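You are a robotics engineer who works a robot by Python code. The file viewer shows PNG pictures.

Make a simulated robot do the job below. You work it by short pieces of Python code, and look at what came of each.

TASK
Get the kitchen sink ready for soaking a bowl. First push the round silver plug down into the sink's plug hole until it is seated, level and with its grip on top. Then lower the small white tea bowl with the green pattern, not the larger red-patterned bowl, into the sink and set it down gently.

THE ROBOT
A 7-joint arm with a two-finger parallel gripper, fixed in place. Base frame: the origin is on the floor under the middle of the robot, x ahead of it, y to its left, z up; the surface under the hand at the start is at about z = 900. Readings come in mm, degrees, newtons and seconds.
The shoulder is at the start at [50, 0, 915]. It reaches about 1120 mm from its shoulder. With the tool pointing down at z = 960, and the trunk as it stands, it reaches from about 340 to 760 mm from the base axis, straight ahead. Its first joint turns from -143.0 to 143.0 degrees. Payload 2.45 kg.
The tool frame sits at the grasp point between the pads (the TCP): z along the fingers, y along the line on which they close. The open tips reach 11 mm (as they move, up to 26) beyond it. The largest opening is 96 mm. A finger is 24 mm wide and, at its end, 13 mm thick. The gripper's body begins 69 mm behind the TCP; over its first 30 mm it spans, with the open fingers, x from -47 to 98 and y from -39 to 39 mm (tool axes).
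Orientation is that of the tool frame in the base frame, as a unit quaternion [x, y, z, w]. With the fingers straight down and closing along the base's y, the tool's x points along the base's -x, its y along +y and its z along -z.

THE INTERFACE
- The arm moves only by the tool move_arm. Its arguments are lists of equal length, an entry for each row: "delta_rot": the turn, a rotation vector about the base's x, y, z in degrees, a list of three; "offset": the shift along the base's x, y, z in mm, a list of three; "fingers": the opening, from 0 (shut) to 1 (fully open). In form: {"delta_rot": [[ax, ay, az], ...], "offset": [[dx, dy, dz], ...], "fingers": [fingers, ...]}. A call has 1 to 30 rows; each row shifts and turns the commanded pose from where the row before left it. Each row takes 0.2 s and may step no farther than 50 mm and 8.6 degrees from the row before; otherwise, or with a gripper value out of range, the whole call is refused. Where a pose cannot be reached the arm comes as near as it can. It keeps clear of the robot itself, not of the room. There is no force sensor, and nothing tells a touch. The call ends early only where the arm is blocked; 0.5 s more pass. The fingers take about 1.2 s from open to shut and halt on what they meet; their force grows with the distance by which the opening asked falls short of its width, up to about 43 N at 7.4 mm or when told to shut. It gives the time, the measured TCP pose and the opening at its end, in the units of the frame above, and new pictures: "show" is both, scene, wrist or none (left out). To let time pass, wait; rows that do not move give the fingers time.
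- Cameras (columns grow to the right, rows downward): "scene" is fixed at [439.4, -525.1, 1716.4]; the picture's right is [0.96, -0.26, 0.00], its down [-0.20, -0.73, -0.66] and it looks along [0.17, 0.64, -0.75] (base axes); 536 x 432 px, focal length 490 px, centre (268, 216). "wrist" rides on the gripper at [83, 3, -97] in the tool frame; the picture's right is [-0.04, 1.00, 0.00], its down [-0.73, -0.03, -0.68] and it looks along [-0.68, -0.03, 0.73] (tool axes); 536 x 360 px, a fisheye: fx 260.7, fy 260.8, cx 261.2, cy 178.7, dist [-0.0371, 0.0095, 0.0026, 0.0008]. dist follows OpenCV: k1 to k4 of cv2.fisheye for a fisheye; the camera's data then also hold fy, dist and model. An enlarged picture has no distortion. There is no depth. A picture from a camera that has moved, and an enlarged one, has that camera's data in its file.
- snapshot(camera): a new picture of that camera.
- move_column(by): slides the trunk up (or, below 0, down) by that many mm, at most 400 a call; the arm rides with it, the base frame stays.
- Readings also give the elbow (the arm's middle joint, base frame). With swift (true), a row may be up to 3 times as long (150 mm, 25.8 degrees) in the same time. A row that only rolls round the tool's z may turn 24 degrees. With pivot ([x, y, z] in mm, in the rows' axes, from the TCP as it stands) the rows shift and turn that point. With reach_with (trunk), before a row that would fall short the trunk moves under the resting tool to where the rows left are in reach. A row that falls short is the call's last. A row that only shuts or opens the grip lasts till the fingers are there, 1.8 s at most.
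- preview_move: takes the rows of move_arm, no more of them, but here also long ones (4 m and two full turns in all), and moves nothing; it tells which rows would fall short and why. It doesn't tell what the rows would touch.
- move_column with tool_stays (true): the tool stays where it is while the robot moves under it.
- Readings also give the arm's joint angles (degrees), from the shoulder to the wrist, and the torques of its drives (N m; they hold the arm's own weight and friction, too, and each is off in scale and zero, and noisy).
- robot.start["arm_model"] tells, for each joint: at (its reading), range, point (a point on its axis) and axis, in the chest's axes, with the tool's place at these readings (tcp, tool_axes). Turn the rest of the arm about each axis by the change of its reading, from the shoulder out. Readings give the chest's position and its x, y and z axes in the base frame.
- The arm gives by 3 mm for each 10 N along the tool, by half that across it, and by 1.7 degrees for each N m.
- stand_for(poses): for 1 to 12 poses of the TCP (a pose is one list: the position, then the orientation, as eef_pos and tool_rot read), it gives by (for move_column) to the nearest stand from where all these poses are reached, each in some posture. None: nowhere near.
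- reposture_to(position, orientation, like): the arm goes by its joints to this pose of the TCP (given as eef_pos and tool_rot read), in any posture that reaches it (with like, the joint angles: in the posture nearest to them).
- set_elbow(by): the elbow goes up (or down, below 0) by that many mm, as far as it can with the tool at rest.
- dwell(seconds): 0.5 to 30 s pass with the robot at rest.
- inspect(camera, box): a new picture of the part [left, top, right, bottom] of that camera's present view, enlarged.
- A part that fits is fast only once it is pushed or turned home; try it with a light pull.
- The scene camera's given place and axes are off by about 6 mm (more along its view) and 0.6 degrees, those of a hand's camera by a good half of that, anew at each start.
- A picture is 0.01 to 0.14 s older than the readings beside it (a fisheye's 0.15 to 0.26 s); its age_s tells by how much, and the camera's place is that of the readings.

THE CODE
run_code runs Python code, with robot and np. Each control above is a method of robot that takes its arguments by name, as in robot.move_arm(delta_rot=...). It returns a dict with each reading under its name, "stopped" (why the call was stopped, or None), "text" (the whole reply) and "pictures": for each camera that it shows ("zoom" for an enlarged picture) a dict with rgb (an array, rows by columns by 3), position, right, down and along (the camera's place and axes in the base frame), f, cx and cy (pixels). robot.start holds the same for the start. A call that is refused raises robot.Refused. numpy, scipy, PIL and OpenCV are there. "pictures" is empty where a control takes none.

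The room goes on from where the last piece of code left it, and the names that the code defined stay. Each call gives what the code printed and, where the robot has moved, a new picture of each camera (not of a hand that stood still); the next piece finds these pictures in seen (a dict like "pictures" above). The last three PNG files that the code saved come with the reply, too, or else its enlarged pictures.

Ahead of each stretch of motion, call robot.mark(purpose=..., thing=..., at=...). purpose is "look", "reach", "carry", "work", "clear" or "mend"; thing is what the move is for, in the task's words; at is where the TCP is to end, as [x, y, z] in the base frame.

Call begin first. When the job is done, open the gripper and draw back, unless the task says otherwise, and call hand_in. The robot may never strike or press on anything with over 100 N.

Request:
begin()

```text
The code runs in /workdir/runs/start0.
time: 0.0
eef_pos: [432.1, 224.3, 1153.6]
tool_rot: [0.0, 1.0, -0.001, 0.0]
finger_gap: 96.1
joint angles: [-24.8, 4.0, -4.1, 19.8, 8.0, 29.5, 26.3]
joint torques: [0.99, -11.98, 1.56, -4.3, -0.02, -0.01, 0.08]
elbow: [230.1, 124.2, 1465.9]
trunk travel left (down, up): [-575.0, 65.0]
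chest position: [-0.7, 0.5, 998.7]
chest axes: [[1.0, 0.0004, 0.0], [-0.0004, 1.0, -0.0002], [0.0, 0.0002, 1.0]]
at 0 s; pictures: scene, wrist
```

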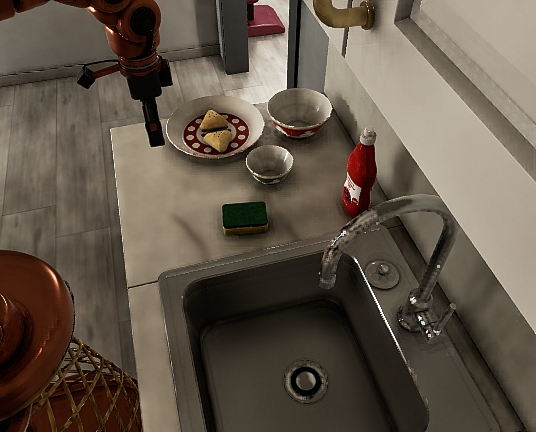

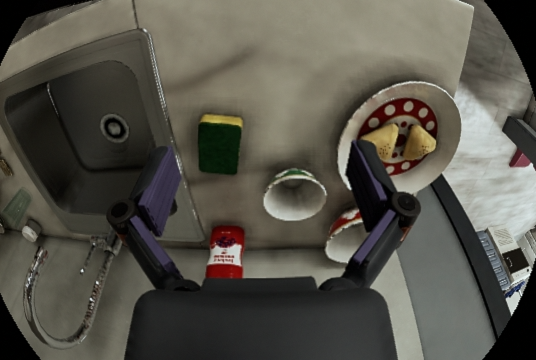

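```python
print(robot.start.keys())
print(robot.start['text'])
for k,v in robot.start['pictures'].items():
    print(k,{a:b for a,b in v.items() if a!='rgb'})
print(robot.start['arm_model'])
from PIL import Image
def save(p,n):
    Image.fromarray(p['rgb']).save(n)
z1=robot.inspect(camera='scene',box=[340,235,430,315])['pictures']['zoom']
z2=robot.inspect(camera='scene',box=[260,340,350,420])['pictures']['zoom']
z3=robot.inspect(camera='scene',box=[225,125,315,205])['pictures']['zoom']
for z in (z1,z2,z3): print({a:b for a,b in z.items() if a!='rgb'}, z['rgb'].shape)
```

```text
dict_keys(['stopped', 'text', 'time', 'eef_pos', 'tool_rot', 'finger_gap', 'joint angles', 'joint torques', 'elbow', 'trunk travel left (down, up)', 'chest position', 'chest axes', 'pictures', 'arm_model'])
time: 0.0
eef_pos: [432.1, 224.3, 1153.6]
tool_rot: [0.0, 1.0, -0.001, 0.0]
finger_gap: 96.1
joint angles: [-24.8, 4.0, -4.1, 19.8, 8.0, 29.5, 26.3]
joint torques: [0.99, -11.98, 1.56, -4.3, -0.02, -0.01, 0.08]
elbow: [230.1, 124.2, 1465.9]
trunk travel left (down, up): [-575.0, 65.0]
chest position: [-0.7, 0.5, 998.7]
chest axes: [[1.0, 0.0004, 0.0], [-0.0004, 1.0, -0.0002], [0.0, 0.0002, 1.0]]
scene {'position': array([ 439.4, -525.1, 1716.4]), 'right': array([ 0.965 , -0.2623,  0.    ]), 'down': array([-0.1973, -0.726 , -0.6588]), 'along': array([ 0.1728,  0.6357, -0.7523]), 'f': 489.9, 'cx': 268.0, 'cy': 216.0, 'age_s': 0.044}
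wrist {'position': array([ 350. ,  225.8, 1250.1]), 'right': array([0.0391, 0.9992, 0.0019]), 'down': array([ 0.7328, -0.0299,  0.6798]), 'along': array([ 0.6792, -0.0252, -0.7335]), 'f': 260.7, 'cx': 261.2, 'cy': 178.7, 'fy': 260.8, 'dist': array([-0.0371,  0.0095,  0.0026,  0.0008]), 'model': 'fisheye', 'age_s': 0.228}
{'at': [-24.79, 4.01, -4.09, 19.83, 8.0, 29.52, 26.29], 'range': [[-141.0, 141.0], [-24.0, 37.0], [-36.0, 36.0], [-17.0, 37.0], [-164.0, 164.0], [-39.0, 39.0], [-172.0, 172.0]], 'point': [[50.0, -0.2, -84.9], [63.3, 5.9, 138.6], [87.5, 22.6, 274.8], [230.0, 123.5, 465.2], [292.4, 154.4, 463.5], [432.2, 223.5, 365.4], [432.2, 223.5, 305.4]], 'axis': [[0.0, 0.0002, -1.0], [-1.258, 2.7235, 0.0005], [1.7758, 0.8203, -0.4169], [-1.768, 3.5447, -0.5561], [0.8962, 0.443, -0.0251], [-1.3295, 2.6893, 0.0004], [0.0, 0.0001, -1.0]], 'slides': [False, False, False, False, False, False, False], 'tcp': [432.2, 223.5, 153.8], 'tool_axes': [[-1.0, -0.0003, 0.0], [-0.0003, 1.0, 0.0001], [0.0, 0.0001, -1.0]]}
{'position': array([ 439.4, -525.1, 1716.4]), 'right': array([ 0.965 , -0.2623,  0.    ]), 'down': array([-0.1973, -0.726 , -0.6588]), 'along': array([ 0.1728,  0.6357, -0.7523]), 'f': 2645.6, 'cx': -363.8, 'cy': -102.6, 'age_s': 0.044} (432, 536, 3)
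{'position': array([ 439.4, -525.1, 1716.4]), 'right': array([ 0.965 , -0.2623,  0.    ]), 'down': array([-0.1973, -0.726 , -0.6588]), 'along': array([ 0.1728,  0.6357, -0.7523]), 'f': 2645.6, 'cx': 68.2, 'cy': -669.6, 'age_s': 0.044} (432, 536, 3)
{'position': array([ 439.4, -525.1, 1716.4]), 'right': array([ 0.965 , -0.2623,  0.    ]), 'down': array([-0.1973, -0.726 , -0.6588]), 'along': array([ 0.1728,  0.6357, -0.7523]), 'f': 2645.6, 'cx': 257.2, 'cy': 491.4, 'age_s': 0.044} (432, 536, 3)
at 0 s; pictures: 002_zoom.png, 003_zoom.png, 004_zoom.png
```

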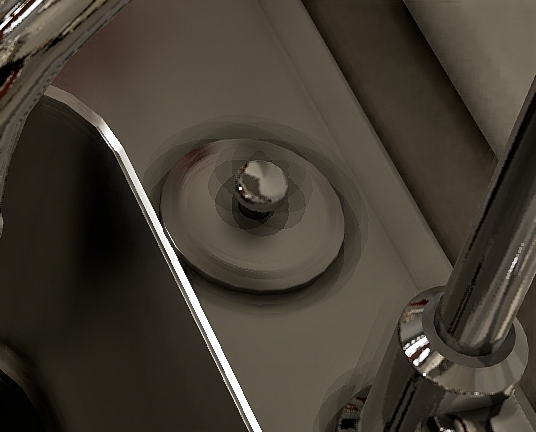

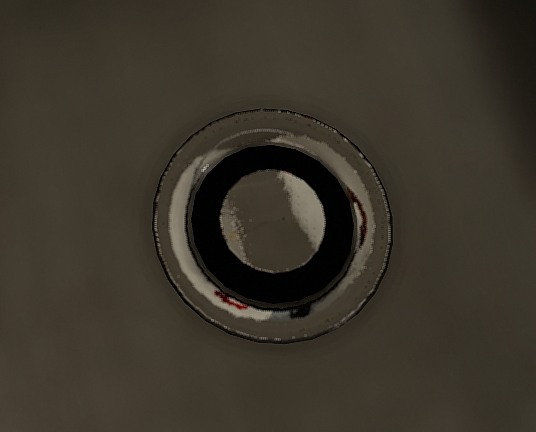

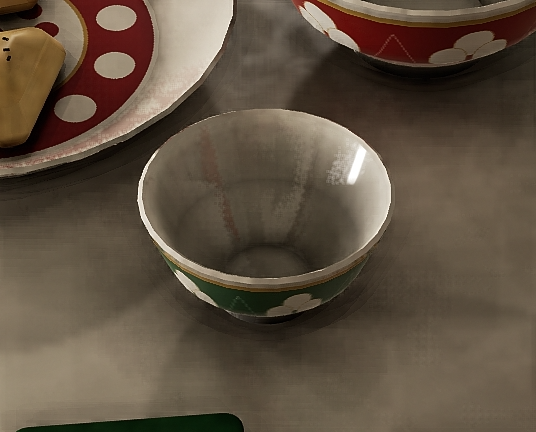

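```python
S0=robot.start['pictures']['scene'];W0=robot.start['pictures']['wrist']
w1=robot.inspect(camera='wrist',box=[85,100,145,160])['pictures']['zoom']
w2=robot.inspect(camera='wrist',box=[255,160,335,230])['pictures']['zoom']
w3=robot.inspect(camera='wrist',box=[10,200,190,350])['pictures']['zoom']
for z in (w1,w2,w3): print({a:b for a,b in z.items() if a!='rgb'}, z['rgb'].shape)
```

```text
{'position': array([ 350. ,  225.8, 1250.1]), 'right': array([0.0391, 0.9992, 0.0019]), 'down': array([ 0.7328, -0.0299,  0.6798]), 'along': array([ 0.6792, -0.0252, -0.7335]), 'f': 1434.1, 'cx': 1227.8, 'cy': 597.7, 'age_s': 0.228} (536, 536, 3)
{'position': array([ 350. ,  225.8, 1250.1]), 'right': array([0.0391, 0.9992, 0.0019]), 'down': array([ 0.7328, -0.0299,  0.6798]), 'along': array([ 0.6792, -0.0252, -0.7335]), 'f': 1674.2, 'cx': 40.0, 'cy': 157.6, 'age_s': 0.228} (536, 536, 3)
{'position': array([ 350. ,  225.8, 1250.1]), 'right': array([0.0391, 0.9992, 0.0019]), 'down': array([ 0.7328, -0.0299,  0.6798]), 'along': array([ 0.6792, -0.0252, -0.7335]), 'f': 260.2, 'cx': 557.7, 'cy': -22.1, 'age_s': 0.228} (536, 536, 3)
at 0 s; pictures: 005_zoom.png, 006_zoom.png, 007_zoom.png
```

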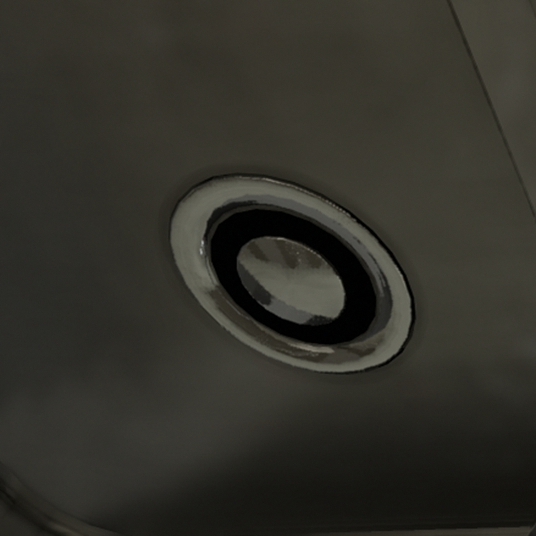

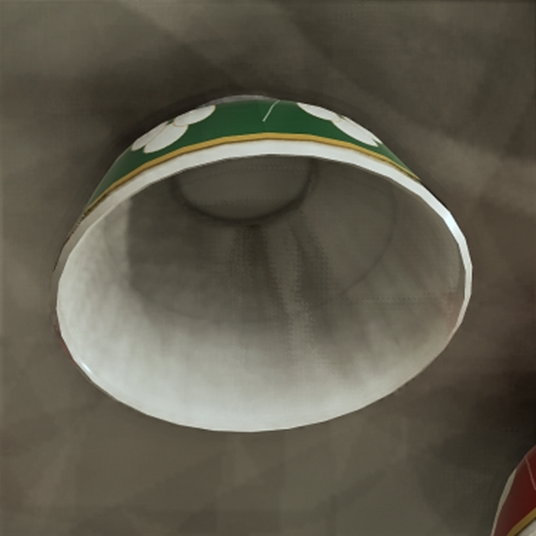

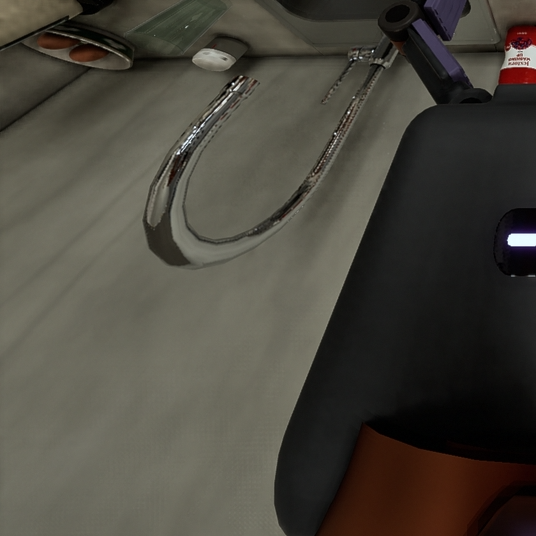

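```python
z4=robot.inspect(camera='scene',box=[300,180,490,360])['pictures']['zoom']
z5=robot.inspect(camera='scene',box=[130,190,480,432])['pictures']['zoom']
Image.fromarray(S0['rgb']).resize((1072,864),Image.LANCZOS).save('s0.png')
save(z4,'z4.png');save(z5,'z5.png')
for z in (z4,z5): print({a:b for a,b in z.items() if a!='rgb'}, z['rgb'].shape)
```

```text
{'position': array([ 439.4, -525.1, 1716.4]), 'right': array([ 0.965 , -0.2623,  0.    ]), 'down': array([-0.1973, -0.726 , -0.6588]), 'along': array([ 0.1728,  0.6357, -0.7523]), 'f': 1175.8, 'cx': -36.8, 'cy': 86.4, 'age_s': 0.044} (432, 536, 3)
{'position': array([ 439.4, -525.1, 1716.4]), 'right': array([ 0.965 , -0.2623,  0.    ]), 'down': array([-0.1973, -0.726 , -0.6588]), 'along': array([ 0.1728,  0.6357, -0.7523]), 'f': 750.3, 'cx': 211.3, 'cy': 101.2, 'age_s': 0.044} (432, 536, 3)
at 0 s; pictures: s0.png, z4.png, z5.png
```

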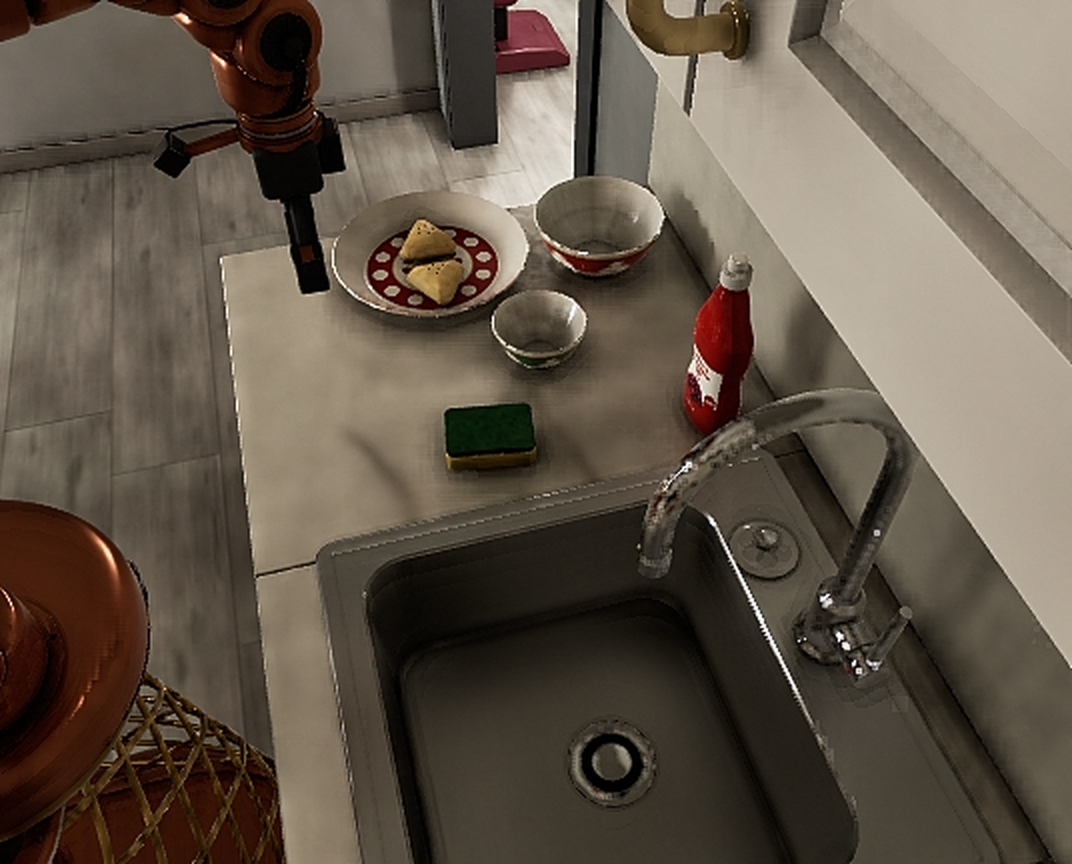

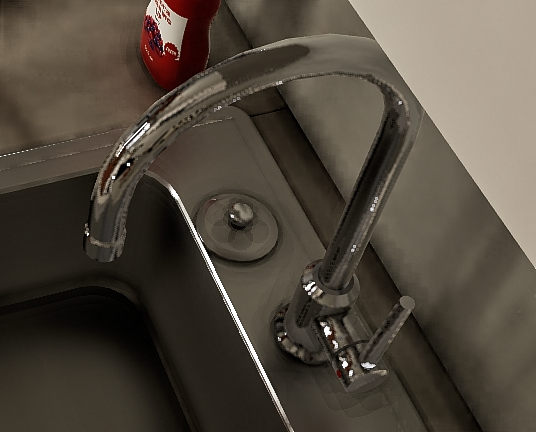

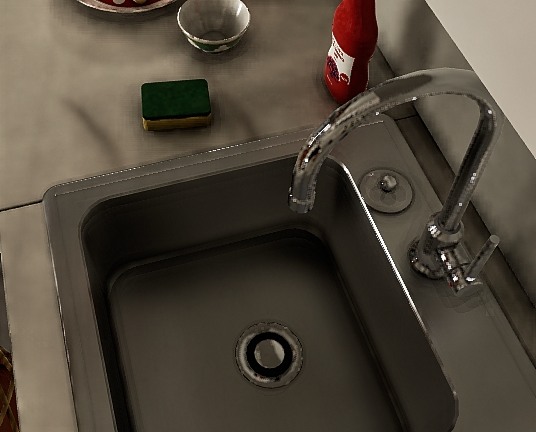

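```python
import cv2
from scipy.spatial.transform import Rotation as R
from scipy.optimize import least_squares
np.set_printoptions(precision=1,suppress=True,linewidth=150)
def ray(p,u,v):
    if p.get('model')=='fisheye':
        K=np.array([[p['f'],0,p['cx']],[0,p['fy'],p['cy']],[0,0,1.]])
        xd=(u-p['cx'])/p['f'];yd=(v-p['cy'])/p['fy'];td=np.hypot(xd,yd);t=td;k=p['dist']
        for i in range(30):
            t=td/(1+k[0]*t**2+k[1]*t**4+k[2]*t**6+k[3]*t**8)
        d=np.array([np.sin(t)*xd/td,np.sin(t)*yd/td,np.cos(t)])
    else:
        d=np.array([(u-p['cx'])/p['f'],(v-p['cy'])/p['f'],1.])
    d=d[0]*p['right']+d[1]*p['down']+d[2]*p['along']
    return np.array(p['position'],float),d/np.linalg.norm(d)
def proj(p,X):
    X=np.atleast_2d(X)-p['position']
    x=X@p['right'];y=X@p['down'];z=X@p['along']
    if p.get('model')=='fisheye':
        r=np.hypot(x,y);t=np.arctan2(r,z);k=p['dist'];td=t*(1+k[0]*t**2+k[1]*t**4+k[2]*t**6+k[3]*t**8)
        return np.c_[p['cx']+p['f']*td*x/r,p['cy']+p['fy']*td*y/r]
    return np.c_[p['cx']+p['f']*x/z,p['cy']+p['f']*y/z]
def atz(p,u,v,z):
    o,d=ray(p,u,v);return o+d*(z-o[2])/d[2]
def tri(*obs):
    A=np.zeros((3,3));b=np.zeros(3);rs=[ray(*o) for o in obs]
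    for o,d in rs:
        M=np.eye(3)-np.outer(d,d);A+=M;b+=M@o
    X=np.linalg.solve(A,b)
    return X,[round(float(np.linalg.norm(np.cross(X-o,d))),1) for o,d in rs]
print('drain',tri((z2,272.5,226.5),(w1,291,273)))
print('drain inner',tri((z2,272.5,220.5),(w1,291,280)))
print('bowl rim',tri((z3,266,196),(w2,264,288)))
print('spout tip',tri((z4,104,252),(w3,243,80)))
print('handle tip',tri((z4,407,302),(w3,326,101)))
print('sponge corner',tri((S0,222.5,205),(W0,242,126)),tri((S0,265,202),(W0,238,174)),tri((S0,223,227),(W0,199,122)))
print('sink corner',tri((S0,160,275),(W0,146,29)))
print('counter corner',tri((S0,110,128),(W0,474,6)))
for z in (900,905,910,920,930): print(z,'plug',atz(z1,253,213,z),'knob',atz(z1,262,182,z))
for n,(u,v) in dict(a=(185,295),b=(205,276),c=(335,250),d=(355,257),e=(428,410),f=(205,430),tapbase=(412,318),bottle=(355,205),wall=(402,227),wall2=(525,425),front=(128,288),front2=(142,430)).items(): print(n,atz(S0,u,v,903))
```

```text
drain (array([ 622.8, -155.7,  745.4]), [3.9, 3.9])
drain inner (array([ 623.4, -154.6,  748.9]), [4.4, 4.4])
bowl rim (array([659.8, 269.6, 964.4]), [1.3, 1.3])
spout tip (array([ 631. , -159.3, 1104.1]), [3.0, 3.0])
handle tip (array([ 821.4, -217.4, 1052.4]), [1.1, 1.1])
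sponge corner (array([534.5, 191.2, 938. ]), [3.1, 3.1]) (array([625.1, 177. , 936.7]), [2.7, 2.7]) (array([523.7, 131. , 937.2]), [3.6, 3.6])
sink corner (array([382.1,  67.7, 904.2]), [4.9, 4.9])
counter corner (array([319. , 519.3, 939.7]), [6.1, 6.1])
900 plug [807.1 -45.7 900. ] knob [816.1 -33.6 900. ]
905 plug [804.9 -48.6 905. ] knob [813.8 -36.6 905. ]
910 plug [802.6 -51.5 910. ] knob [811.5 -39.6 910. ]
920 plug [798.1 -57.4 920. ] knob [806.9 -45.7 920. ]
930 plug [793.6 -63.3 930. ] knob [802.3 -51.7 930. ]
a [418.1   8.4 903. ]
b [463.4  41.8 903. ]
c [736.1  34.9 903. ]
d [769.5   7.2 903. ]
e [ 768.4 -314.3  903. ]
f [ 410.1 -249.6  903. ]
tapbase [ 819.2 -152.5  903. ]
bottle [823.9 142.6 903. ]
wall [897.8  55.6 903. ]
wall2 [ 907.6 -376.8  903. ]
front [313.   53.4 903. ]
front2 [ 313.  -223.2  903. ]
at 0 s; pictures: none, as the robot has not moved
```

```python
z6=robot.inspect(camera='scene',box=[40,0,220,160])['pictures']['zoom']
z7=robot.inspect(camera='scene',box=[0,220,180,432])['pictures']['zoom']
q=[0,1,0,0]
for ps in ([[805,-48,925]+q],[[805,-48,1000]+q],[[623,-155,760]+q],[[660,270,950]+q],[[805,-48,925]+q,[805,-48,1000]+q,[623,-155,760]+q,[660,270,950]+q,[660,270,1050]+q]):
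    try: print(ps,robot.stand_for(poses=ps)['text'])
    except Exception as e: print(e)
r=robot.preview_move(delta_rot=[[0,0,0]]*2,offset=[[373,-272,-150],[0,0,-75]],fingers=[0.5,0.5]);print(r)
```

```text
[[805, -48, 925, 0, 1, 0, 0]] by: None
[[805, -48, 1000, 0, 1, 0, 0]] by: None
[[623, -155, 760, 0, 1, 0, 0]] by: 0.0
[[660, 270, 950, 0, 1, 0, 0]] by: 0.0
[[805, -48, 925, 0, 1, 0, 0], [805, -48, 1000, 0, 1, 0, 0], [623, -155, 760, 0, 1, 0, 0], [660, 270, 950, 0, 1, 0, 0], [660, 270, 1050, 0, 1, 0, 0]] by: None
{'stopped': None, 'text': 'would fall short: row 1, 2 (row 1: joint 6 at its end (1 is at the shoulder); short by 61.0 mm and 0.0 degrees; no clear posture reaches the last pose from here; it does with the tool turned by [11.0, -11.0, 0.0] degrees about the base axes; with reach_with the robot looks for a place from which the rows are in reach)', 'would fall short': 'row 1, 2 (row 1: joint 6 at its end (1 is at the shoulder); short by 61.0 mm and 0.0 degrees; no clear posture reaches the last pose from here; it does with the tool turned by [11.0, -11.0, 0.0] degrees about the base axes; with reach_with the robot looks for a place from which the rows are in reach)', 'pictures': {}}
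at 0 s; pictures: scene, wrist, 010_zoom.png, 011_zoom.png
```

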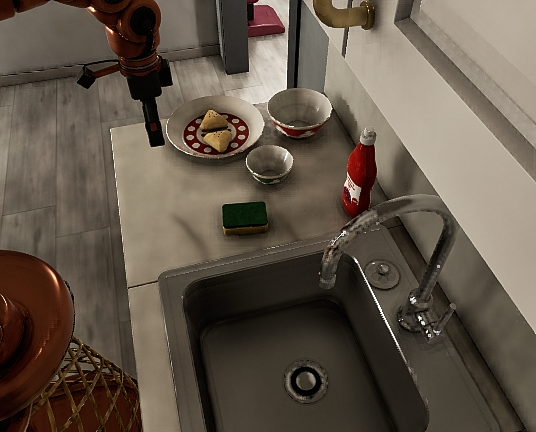

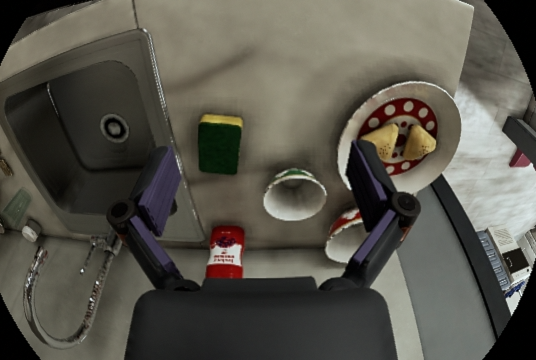

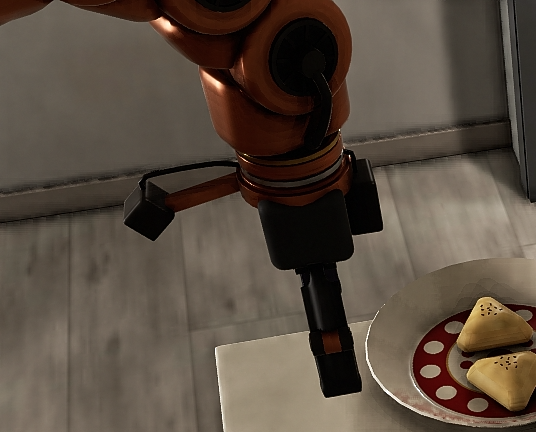

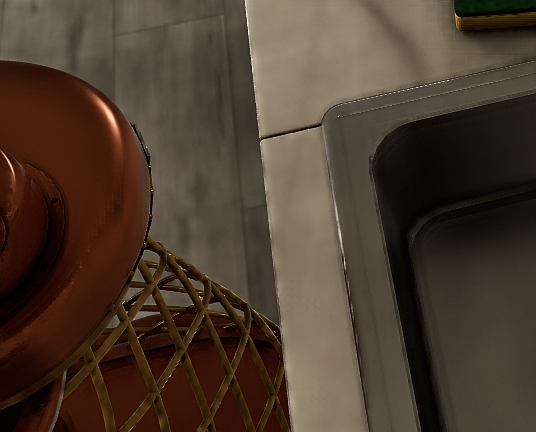

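```python
AM=robot.start['arm_model']
q0=np.array(AM['at']);P=np.array(AM['point']);AX=np.array(AM['axis']);RG=np.array(AM['range'])
chest0=np.array(robot.start['chest position'])
def fk(q,chest=chest0):
    Rm=np.eye(3);t=np.zeros(3);pts=[]
    for i in range(7):
        pts.append(Rm@P[i]+t+chest)
        Ri=R.from_rotvec(np.radians(q[i]-q0[i])*AX[i]).as_matrix()
        t=Rm@(P[i]-Ri@P[i])+t;Rm=Rm@Ri
    return Rm@np.array(AM['tcp'])+t+chest,Rm@np.array(AM['tool_axes']).T,np.array(pts)
def ik(pos,Rt,qs,chest=chest0):
    def f(q):
        p,Rr,_=fk(q,chest)
        return np.r_[p-pos,300*R.from_matrix(Rr@Rt.T).as_rotvec(),0.02*(q-qs)*np.linalg.norm(AX,axis=1)]
    s=least_squares(f,np.clip(qs,RG[:,0]+.01,RG[:,1]-.01),bounds=(RG[:,0],RG[:,1]))
    return s.x,np.linalg.norm(f(s.x)[:6])
Rdown=R.from_quat([0,1,0,0])
def ori(lean,yaw=0): return R.from_euler('z',yaw,degrees=True)*R.from_euler('y',-lean,degrees=True)*Rdown
print(fk(q0))
for lean in (0,10,15,20,25,30):
    for pos in ([802,-50,945],[780,-50,1020],[623,-155,790]):
        q,e=ik(np.array(pos),ori(lean).as_matrix(),q0)
        pts=fk(q)[2]
        print(lean,pos,'err %.1f'%e,q,'elbow',pts[3],'p5',pts[4],'wrist',pts[5], robot.stand_for(poses=[pos+list(ori(lean).as_quat())])['text'])
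```

```text
(array([ 431.5,  224. , 1152.5]), array([[-1., -0.,  0.],
       [-0.,  1.,  0.],
       [ 0.,  0., -1.]]), array([[  49.3,    0.3,  913.8],
       [  62.6,    6.4, 1137.3],
       [  86.8,   23.1, 1273.5],
       [ 229.3,  124. , 1463.9],
       [ 291.7,  154.9, 1462.2],
       [ 431.5,  224. , 1364.1],
       [ 431.5,  224. , 1304.1]]))
0 [802, -50, 945] err 88.2 [ 5.6 23.1 -0.9 -0.7  0.6 34.7 -3.7] elbow [ 448.5  -26.9 1146.3] p5 [ 512.1  -30.9 1174.4] wrist [ 694.5  -42.8 1151.9] by: None
0 [780, -50, 1020] err 75.0 [ 5.7 21.  -0.8 -0.7  0.8 37.3 -3.8] elbow [ 445.1  -27.6 1188.6] p5 [ 505.2  -31.5 1223.5] wrist [ 689.   -43.7 1221.3] by: None
0 [623, -155, 790] err 0.0 [ 14.   22.7   1.3   9.3  -1.   24.9 -16.1] elbow [ 435.9 -101.  1153. ] p5 [ 500.4 -119.6 1134.5] wrist [ 623.  -155.  1001.6] by: 0.0
10 [802, -50, 945] err 58.5 [ 5.7 23.2 -0.8 -0.7  1.3 32.4 -3.8] elbow [ 448.4  -28.7 1143.5] p5 [ 512.2  -33.1 1171.1] wrist [ 694.5  -44.9 1147.4] by: 0.0
10 [780, -50, 1020] err 45.0 [ 5.9 21.  -0.7 -0.7  1.5 35.  -3.8] elbow [ 445.1  -29.5 1187.6] p5 [ 505.3  -33.8 1222.4] wrist [ 689.1  -46.  1219.7] by: 0.0
10 [623, -155, 790] err 0.0 [ 13.2  21.2   3.4  13.2   0.4  18.  -19.7] elbow [ 429.7 -111.2 1183.9] p5 [ 489.1 -130.2 1153. ] wrist [ 586.3 -155.   998.4] by: 0.0
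15 [802, -50, 945] err 43.9 [ 5.8 23.3 -0.7 -0.7  1.6 31.1 -3.9] elbow [ 448.3  -29.6 1141.4] p5 [ 512.3  -34.3 1168.7] wrist [ 694.4  -46.  1143.9] by: 0.0
15 [780, -50, 1020] err 30.1 [ 6.  21.1 -0.7 -0.7  1.8 33.8 -3.9] elbow [ 445.1  -30.5 1186.5] p5 [ 505.4  -35.1 1221.1] wrist [ 689.2  -47.2 1217.8] by: 0.0
15 [623, -155, 790] err 0.0 [ 12.4  20.7   5.2  14.7   1.1  15.  -22.8] elbow [ 425.3 -118.4 1192.1] p5 [ 481.9 -137.5 1156.2] wrist [ 568.2 -155.   994.4] by: 0.0
20 [802, -50, 945] err 29.6 [ 5.9 23.4 -0.7 -0.7  2.  29.9 -4.1] elbow [ 448.3  -30.7 1138.8] p5 [ 512.4  -35.6 1165.6] wrist [ 694.4  -47.2 1139.6] by: 0.0
20 [780, -50, 1020] err 15.3 [ 6.1 21.2 -0.7 -0.7  2.2 32.6 -4. ] elbow [ 445.2  -31.6 1185. ] p5 [ 505.7  -36.4 1219.3] wrist [ 689.5  -48.5 1215.1] by: 0.0
20 [623, -155, 790] err 0.0 [ 10.6  20.4   8.1  15.9   1.6  12.1 -27.3] elbow [ 419.2 -127.8 1195.8] p5 [ 472.9 -146.7 1155.7] wrist [ 550.6 -155.   988.8] by: 0.0
25 [802, -50, 945] err 15.5 [ 6.  23.6 -0.7 -0.7  2.4 28.5 -4.3] elbow [ 448.2  -31.8 1135.7] p5 [ 512.5  -36.9 1161.9] wrist [ 694.3  -48.5 1134.3] by: 0.0
25 [780, -50, 1020] err 0.7 [ 6.1 21.1 -0.6 -0.4  2.6 31.1 -4.3] elbow [ 445.   -32.6 1186.6] p5 [ 506.1  -37.7 1219.6] wrist [ 689.7  -49.9 1211.6] by: 0.0
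25 [623, -155, 790] err 0.0 [  7.1  20.1  13.2  16.7   1.1   9.7 -33.6] elbow [ 408.7 -139.3 1193.9] p5 [ 460.  -158.  1150.6] wrist [ 533.6 -155.   981.8] by: 0.0
30 [802, -50, 945] err 1.8 [ 6.1 23.7 -0.6 -0.6  2.9 27.  -4.6] elbow [ 448.1  -32.9 1133.1] p5 [ 512.8  -38.4 1158.3] wrist [ 694.1  -49.8 1128. ] by: 0.0
30 [780, -50, 1020] err 0.0 [ 5.3 18.   0.1  6.   2.7 24.1 -5.7] elbow [ 432.2  -31.3 1247.1] p5 [ 499.9  -37.8 1261.8] wrist [ 674.2  -50.  1203.2] by: 0.0
30 [623, -155, 790] err 0.0 [  1.   19.7  21.   16.8  -0.6   8.  -42.3] elbow [ 389.8 -150.6 1184.4] p5 [ 439.8 -169.6 1139.8] wrist [ 517.2 -155.   973.3] by: 0.0
at 0 s; pictures: scene, wrist
```

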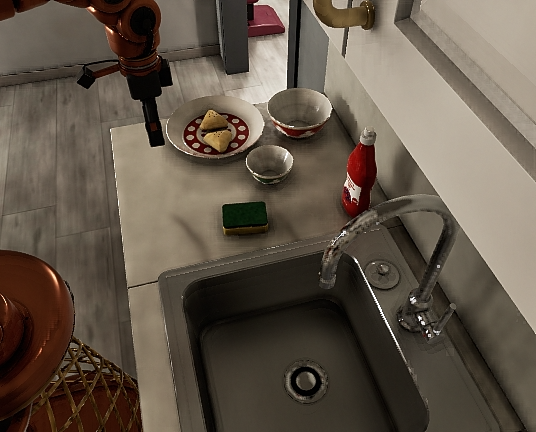

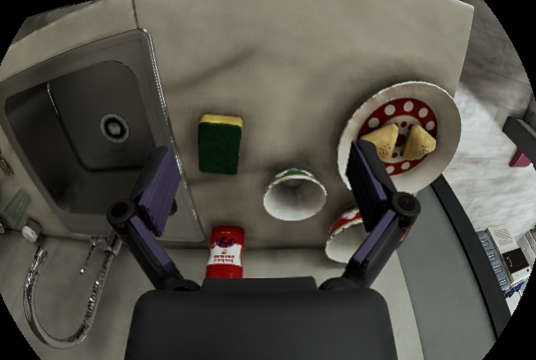

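```python
cur_p=np.array(robot.start['eef_pos'],float);cur_R=R.from_quat(robot.start['tool_rot'])
def prev(wps,p=None,Rr=None):
    p=cur_p.copy() if p is None else p;Rr=cur_R if Rr is None else Rr
    off=[];rot=[]
    for pp,RR in wps:
        off.append((np.array(pp)-p).tolist());rot.append((RR*Rr.inv()).as_rotvec(degrees=True).tolist());p=np.array(pp,float);Rr=RR
    return robot.preview_move(delta_rot=rot,offset=off,fingers=[0.5]*len(off))['text']
for lean in (10,15,20,25,30):
    o=ori(lean)
    print(lean,prev([([600,0,1080],o),([770,-50,1010],o),([800,-50,985],o),([800,-50,940],o),([800,-50,975],o),([650,-50,950],o),([623,-60,820],o),([618,-155,790],o),([618,-155,760],o)]))
```

```text
10 every row is in reach
15 every row is in reach
20 every row is in reach
25 every row is in reach
30 every row is in reach
at 0 s; pictures: scene, wrist
```

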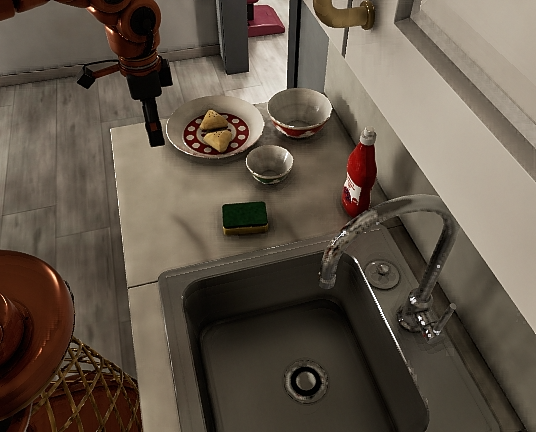

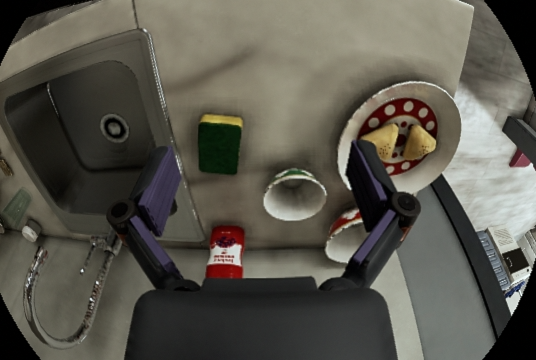

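```python
from scipy.spatial.transform import Slerp
from scipy.interpolate import CubicSpline, PchipInterpolator
cmd={'p':np.array(robot.start['eef_pos'],float),'R':R.from_quat(robot.start['tool_rot']),'f':1.0}
LOG=[]
def plan(pts,Rend=None,fend=None,step=32.,n=None,rspan=(0,1),fspan=(0,1),blend=25.):
    pts=[cmd['p'].copy()]+[np.array(p,float) for p in pts]
    # polyline with rounded corners
    path=[pts[0]]
    for i in range(1,len(pts)-1):
        a,b,c=pts[i-1],pts[i],pts[i+1]
        la,lc=np.linalg.norm(b-a),np.linalg.norm(c-b);r=min(blend,la/2,lc/2)
        s,e=b+(a-b)/la*r,b+(c-b)/lc*r
        for t in np.linspace(0,1,15): path.append((1-t)**2*s+2*t*(1-t)*b+t*t*e)
    path.append(pts[-1]);path=np.array(path)
    L=np.r_[0,np.cumsum(np.linalg.norm(np.diff(path,axis=0),axis=1)+1e-9)]
    Rend=cmd['R'] if Rend is None else Rend;fend=cmd['f'] if fend is None else fend
    rv=(Rend*cmd['R'].inv()).as_rotvec(degrees=True)
    if n is None: n=int(max(3,np.ceil(L[-1]/step)+2,np.ceil(np.linalg.norm(rv)/(6*(rspan[1]-rspan[0])))+2))
    v=np.minimum(1,np.minimum(np.arange(n)+.7,np.arange(n)[::-1]+.5)/2.5);s=np.cumsum(v)/v.sum()
    Ps=np.array([np.interp(s*L[-1],L,path[:,k]) for k in range(3)]).T
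    sr=np.clip((s-rspan[0])/(rspan[1]-rspan[0]),0,1);sf=np.clip((s-fspan[0])/(fspan[1]-fspan[0]),0,1)
    off=np.diff(np.vstack([cmd['p'],Ps]),axis=0);rot=np.diff(np.r_[0,sr])[:,None]*rv
    fs=cmd['f']+(fend-cmd['f'])*sf
    return dict(delta_rot=rot.tolist(),offset=off.tolist(),fingers=np.clip(fs,0,1).tolist()),Ps[-1],Rend,fend
def report(r):
    p=np.array(r['eef_pos']);Rm=R.from_quat(r['tool_rot'])
    print('t',r['time'],'stopped',r['stopped'],'pos',p,'err',p-cmd['p'],'roterr',np.round((Rm*cmd['R'].inv()).as_rotvec(degrees=True),2).tolist(),'gap',r['finger_gap'])
    print('  q',r['joint angles'],'tau',r['joint torques'],'elbow',r['elbow'],'chest',r['chest position'])
    LOG.append(r)
def go(pts,Rend=None,fend=None,show='none',check=True,**k):
    rows,pe,Re,fe=plan(pts,Rend,fend,**k)
    if check:
        t=robot.preview_move(**rows)['text']
        if 'every row is in reach' not in t: print('NOT MOVED',t);return None
    r=robot.move_arm(show=show,**rows)
    cmd.update(p=pe,R=Re,f=fe);report(r);return r
def grip(f,rows=1):
    r=robot.move_arm(delta_rot=[[0,0,0]]*rows,offset=[[0,0,0]]*rows,fingers=[f]*rows);cmd['f']=f;report(r);return r
O15=ori(15)
robot.mark(purpose='reach',thing='round silver plug',at=[800,-50,945])
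r=go([[720,-30,1065],[778,-48,1020]],O15,0.5,blend=60)
```

```text
t 3.9 stopped None pos [ 777.3  -46.9 1022.5] err [-0.7  1.1  2.5] roterr [0.08, 0.3, 0.24] gap 48.5
  q [-6.3, 18.7, 7.0, 7.5, -6.1, 26.2, -6.1] tau [0.72, -18.93, -3.08, -6.81, -0.01, -0.07, 0.13] elbow [484.4, -25.3, 1301.6] chest [-0.7, 0.4, 998.8]
at 4 s; pictures: scene, wrist
```

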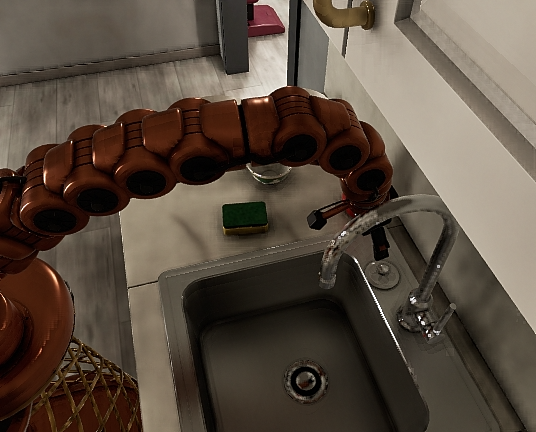

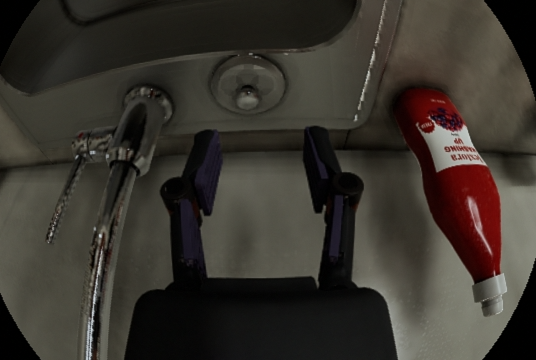

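```python
W1=seen['wrist'];S1=seen['scene']
def info(z): print({a:(np.round(b,4).tolist() if not isinstance(b,str) else b) for a,b in z.items() if a!='rgb'}, z['rgb'].shape)
a1=robot.inspect(camera='wrist',box=[200,40,296,130])['pictures']['zoom']
a2=robot.inspect(camera='scene',box=[340,215,430,300])['pictures']['zoom']
a3=robot.inspect(camera='wrist',box=[170,100,350,240])['pictures']['zoom']
for z in (W1,a1,a2,a3): info(z)
```

```text
{'position': [672.3, -46.3, 1094.7], 'right': [0.0331, 0.9994, 0.01], 'down': [0.5357, -0.0263, 0.844], 'along': [0.8438, -0.0226, -0.5361], 'f': 260.7, 'cx': 261.2, 'cy': 178.7, 'fy': 260.8, 'dist': [-0.0371, 0.0095, 0.0026, 0.0008], 'model': 'fisheye', 'age_s': 0.228} (360, 536, 3)
{'position': [672.3, -46.3, 1094.7], 'right': [0.0331, 0.9994, 0.01], 'down': [0.5357, -0.0263, 0.844], 'along': [0.8438, -0.0226, -0.5361], 'f': 1274.0, 'cx': 343.3, 'cy': 777.1, 'age_s': 0.228} (536, 536, 3)
{'position': [439.4, -525.1, 1716.4], 'right': [0.965, -0.2623, 0.0], 'down': [-0.1973, -0.726, -0.6588], 'along': [0.1728, 0.6357, -0.7523], 'f': 2490.0, 'cx': -326.6, 'cy': 5.1, 'age_s': 0.044} (432, 536, 3)
{'position': [672.3, -46.3, 1094.7], 'right': [0.0331, 0.9994, 0.01], 'down': [0.5357, -0.0263, 0.844], 'along': [0.8438, -0.0226, -0.5361], 'f': 715.1, 'cx': 271.8, 'cy': 295.0, 'age_s': 0.228} (536, 536, 3)
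at 4 s; pictures: 047_zoom.png, 048_zoom.png, 049_zoom.png
```

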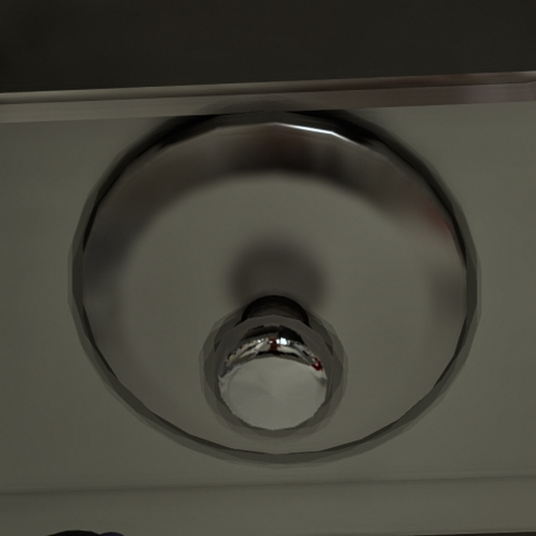

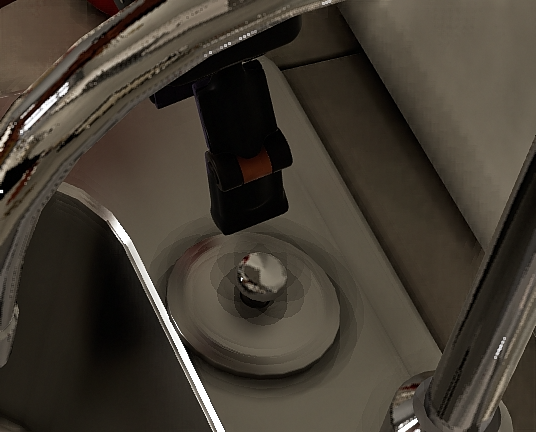

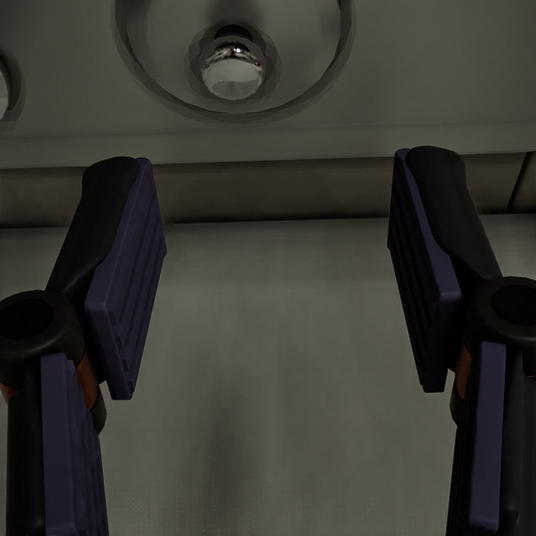

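```python
r1=LOG[-1];T1=(np.array(r1['eef_pos']),R.from_quat(r1['tool_rot']))
print('knob top',tri((a1,272,393),(a2,263,270)))
print('disc',tri((a1,275,283),(a2,253,302)))
def toolray(p,T,u,v):
    o,d=ray(p,u,v);return T[1].inv().apply(o-T[0]),T[1].inv().apply(d)
for n,(u,v),y in [('L tip near',(150,160),-24.25),('L tip far',(167,250),-24.25),('L base near',(104,302),-24.25),('L base far',(131,398),-24.25),('R tip near',(396,152),24.25),('R tip far',(388,245),24.25),('R base near',(440,294),24.25),('R base far',(424,391),24.25)]:
    o,d=toolray(a3,T1,u,v);print(n,o+d*(y-o[1])/d[1])
for (l,rr) in [((150,160),(396,152)),((167,250),(388,245)),((104,302),(440,294)),((131,398),(424,391))]:
    o,dl=toolray(a3,T1,*l);_,dr=toolray(a3,T1,*rr)
    s=least_squares(lambda s:(o+s[1]*dr)-(o+s[0]*dl)-np.array([0,48.5,0]),[100,100]).x
    print('mid',o+(s[0]*dl+s[1]*dr)/2,(s[1]*dr-s[0]*dl))
print(o)
print('tap base',tri((W1,148,107),(S0,414,314)),'bottle top',tri((W1,492,308),(S0,369,130)),'handle',tri((W1,51,240),(z4,407,302)))
for z in (905,915,925,935,945): print(z,atz(a1,272,393,z),atz(a1,275,283,z),np.linalg.norm(atz(a1,82,285,z)-atz(a1,468,275,z)),np.linalg.norm(atz(a1,217,380,z)-atz(a1,328,380,z)))
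```

```text
knob top (array([796.4, -60. , 948. ]), [1.7, 1.7])
disc (array([796.4, -59.5, 924.5]), [0.7, 0.7])
L tip near [ 12.4 -24.2  17.4]
L tip far [ -9.7 -24.3  18.2]
L base near [ 17.4 -24.2 -26.1]
L base far [ -3.6 -24.2 -25.7]
R tip near [ 1.2 24.2 35.5]
R tip far [-23.6  24.2  34.8]
R base near [  6.9  24.2 -15. ]
R base far [-16.6  24.2 -15.1]
mid [ 7.5 -1.8 25.4] [ 0.  48.5  0. ]
mid [-15.9  -1.6  25.5] [-0.2 48.5 -0.2]
mid [ 12.8  -1.8 -21.2] [-0.1 48.5 -0.1]
mid [ -9.3  -1.7 -21. ] [ 0.  48.5  0. ]
[ 83.2   1.1 -96.5]
tap base (array([ 817.5, -154.4,  920.9]), [0.6, 0.6]) bottle top (array([ 826. ,  132.1, 1118.8]), [9.1, 9.1]) handle (array([ 820. , -218.4, 1053.2]), [0.2, 0.2])
905 [835.5 -63.2 905. ] [811.6 -60.8 905. ] 66.44207442628883 20.654469206833504
915 [826.9 -62.3 915. ] [804.2 -60.  915. ] 62.939592906716406 19.56567272782277
925 [818.3 -61.4 925. ] [796.9 -59.3 925. ] 59.43711138714399 18.476876248812044
935 [809.7 -60.6 935. ] [789.5 -58.5 935. ] 55.93462986757158 17.38807976980133
945 [801.1 -59.7 945. ] [782.2 -57.7 945. ] 52.43214834799915 16.299283290790587
at 4 s; pictures: none, as the robot has not moved
```

```python
from PIL import ImageDraw
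def tw(T,x): return T[0]+T[1].apply(x)
def overlay(p,pts,name,scale=2,gamma=0.6):
    im=(255*(p['rgb']/255.)**gamma).astype(np.uint8)
    im=Image.fromarray(im).resize((im.shape[1]*scale,im.shape[0]*scale),Image.BICUBIC);d=ImageDraw.Draw(im)
    for X,c in pts:
        for u,v in proj(p,X): 
            u=(u+.5)*scale;v=(v+.5)*scale;d.ellipse([u-1.5,v-1.5,u+1.5,v+1.5],fill=c)
    im.save(name)
def circ(c,r,n=48): 
    t=np.linspace(0,2*np.pi,n,endpoint=False);return np.array(c)+np.c_[r*np.cos(t),r*np.sin(t),0*t]
tip=np.array([[x,y,z] for x in (-12,12) for y in (-24.25,-37) for z in (22,)])
overlay(a2,[(tw(T1,tip),'red'),(circ([796.4,-60,948],8),'lime'),(circ([796.4,-60,924],30),'cyan')],'o1.png')
overlay(a1,[(circ([796.4,-60,948],8),'lime'),(circ([796.4,-60,924],30),'cyan')],'o2.png')
print(proj(a2,tw(T1,tip)))
```

```text
[[302.1 200.3]
 [317.6 228.4]
 [238.9 224.6]
 [253.7 252.8]]
at 4 s; pictures: o1.png, o2.png
```

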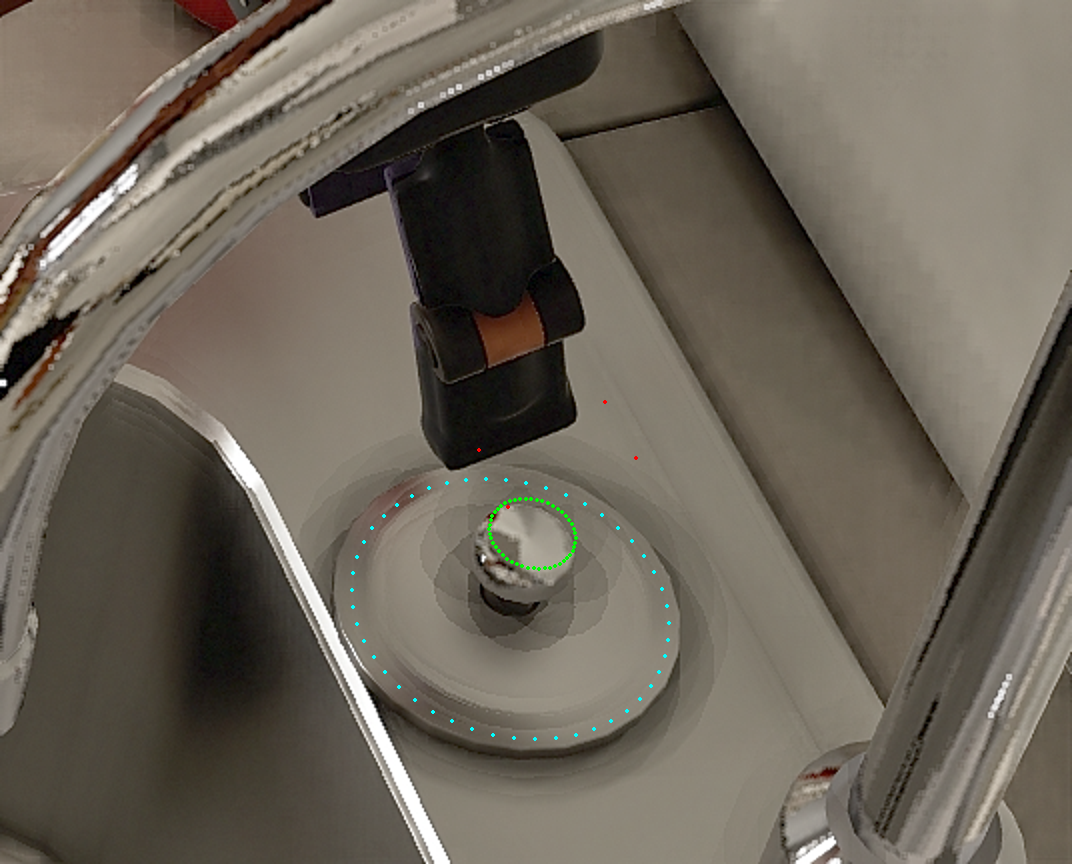

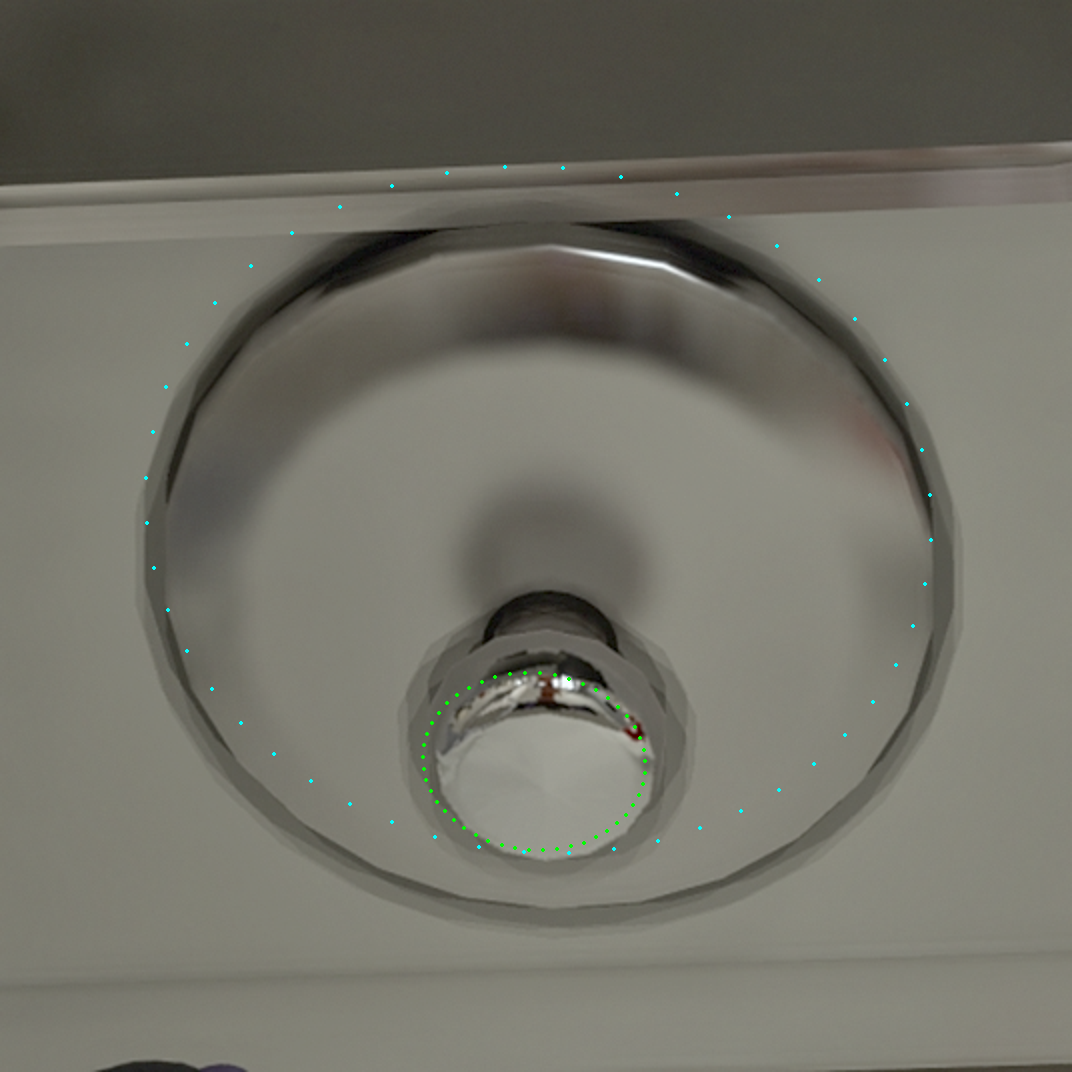

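```python
T0=(np.array(robot.start['eef_pos']),R.from_quat(robot.start['tool_rot']))
def adj(p,dp,dr):
    q=dict(p);Rr=R.from_rotvec(np.radians(dr))
    q['position']=np.array(p['position'])+dp
    for k in ('right','down','along'): q[k]=Rr.apply(p[k])
    return q
known=[(a2,tw(T1,[12,-36,22]),(224,234)),(a2,tw(T1,[-12,-36,22]),(287,211)),
       (z6,tw(T0,[12,-60,11]),(324,397)),(z6,tw(T0,[-12,-60,11]),(361,392))]
feats={'knob':[(a1,272,393,T1),(a2,263,270,None)],
       'drain':[(z2,272.5,226.5,None),(w1,291,273,T0)],
       'bowl':[(z3,266,196,None),(w2,264,288,T0)],
       'handle':[(z4,407,302,None),(w3,326,101,T0),(W1,51,240,T1)]}
def cams(x,p,T):
    if T is None: return adj(p,x[:3],x[3:6])
    return adj(p,T[1].apply(x[6:9]),T[1].apply(x[9:12]))
def fit(known,feats,wk=[]):
    names=list(feats);X0=np.concatenate([tri(*[o[:3] for o in feats[n]])[0] for n in names])
    def res(x):
        e=[x[:3]/6,x[3:6]/.5,x[6:9]/2.5,x[9:12]/.3]
        for p,X,uv in known: e.append((proj(cams(x,p,None),X)[0]-uv)/p['f']*900/1.2)
        for p,T,X,uv in wk: e.append((proj(cams(x,p,T),tw(T,X))[0]-uv)/p['f']*140/1.)
        for i,n in enumerate(names):
            X=x[12+3*i:15+3*i]
            for p,u,v,T in feats[n]:
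                c=cams(x,p,T);e.append((proj(c,X)[0]-(u,v))/p['f']*np.linalg.norm(X-p['position'])/(2.5 if n in('handle','bowl','drain') else .7))
        return np.concatenate(e)
    s=least_squares(res,np.r_[np.zeros(12),X0]);C=np.sqrt(np.diag(np.linalg.inv(s.jac.T@s.jac)))
    print('scene',s.x[:3],np.round(s.x[3:6],2).tolist(),'wrist',s.x[6:9],np.round(s.x[9:12],2).tolist(),'cost',round(s.cost,1))
    for i,n in enumerate(names): print(n,s.x[12+3*i:15+3*i],'+-',C[12+3*i:15+3*i])
    return s.x
wk=[(a3,T1,[0,0,23],(275,205))]
X=fit(known,feats)
print(proj(a3,tw(T1,[[x,y,z] for y in (-24.25,24.25) for x in (11,-11) for z in (22,-24)])))
```

```text
scene [ 0.9 -6.   2.5] [-0.15, -0.16, -0.39] wrist [ 1.1 -0.4  0.3] [0.12, 0.07, 0.17] cost 2.2
knob [808.7 -61.7 933.7] +- [2.2 2.2 4. ]
drain [ 627.7 -163.2  738.3] +- [2.4 2.6 5.2]
bowl [670.3 269.9 954.5] +- [3.2 3.9 4.6]
handle [ 827.1 -226.6 1050.2] +- [2.6 2.4 3.2]
[[154.2 153.5]
 [115.3 324.6]
 [169.7 243.5]
 [140.2 418.6]
 [409.2 145.1]
 [454.3 315.7]
 [399.5 236.7]
 [436.1 411.9]]
at 4 s; pictures: none, as the robot has not moved
```

```python
r=go([[796,-61,976]],O15,0.40,step=22)
T2=(np.array(r['eef_pos']),R.from_quat(r['tool_rot']))
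b1=robot.inspect(camera='wrist',box=[200,70,320,190])['pictures']['zoom']
b2=robot.inspect(camera='scene',box=[340,225,430,305])['pictures']['zoom']
info(b1);info(b2)
```

```text
t 5.9 stopped None pos [795.8 -59.9 977. ] err [-0.2  1.1  1. ] roterr [0.33, -0.06, 0.16] gap 37.9
  q [-6.0, 20.6, 7.6, 6.7, -4.7, 25.2, -7.9] tau [0.76, -20.52, -2.31, -5.2, 0.05, -0.37, 0.11] elbow [501.2, -32.0, 1260.5] chest [-0.6, 0.4, 998.7]
{'position': [690.8, -56.8, 1048.9], 'right': [0.0366, 0.9992, 0.0171], 'down': [0.5318, -0.0339, 0.8462], 'along': [0.8461, -0.0219, -0.5326], 'f': 1065.7, 'cx': 273.6, 'cy': 487.1, 'age_s': 0.204} (536, 536, 3)
{'position': [439.4, -525.1, 1716.4], 'right': [0.965, -0.2623, 0.0], 'down': [-0.1973, -0.726, -0.6588], 'along': [0.1728, 0.6357, -0.7523], 'f': 2645.6, 'cx': -363.8, 'cy': -48.6, 'age_s': 0.02} (432, 536, 3)
at 6 s; pictures: scene, wrist, 052_zoom.png, 053_zoom.png
```

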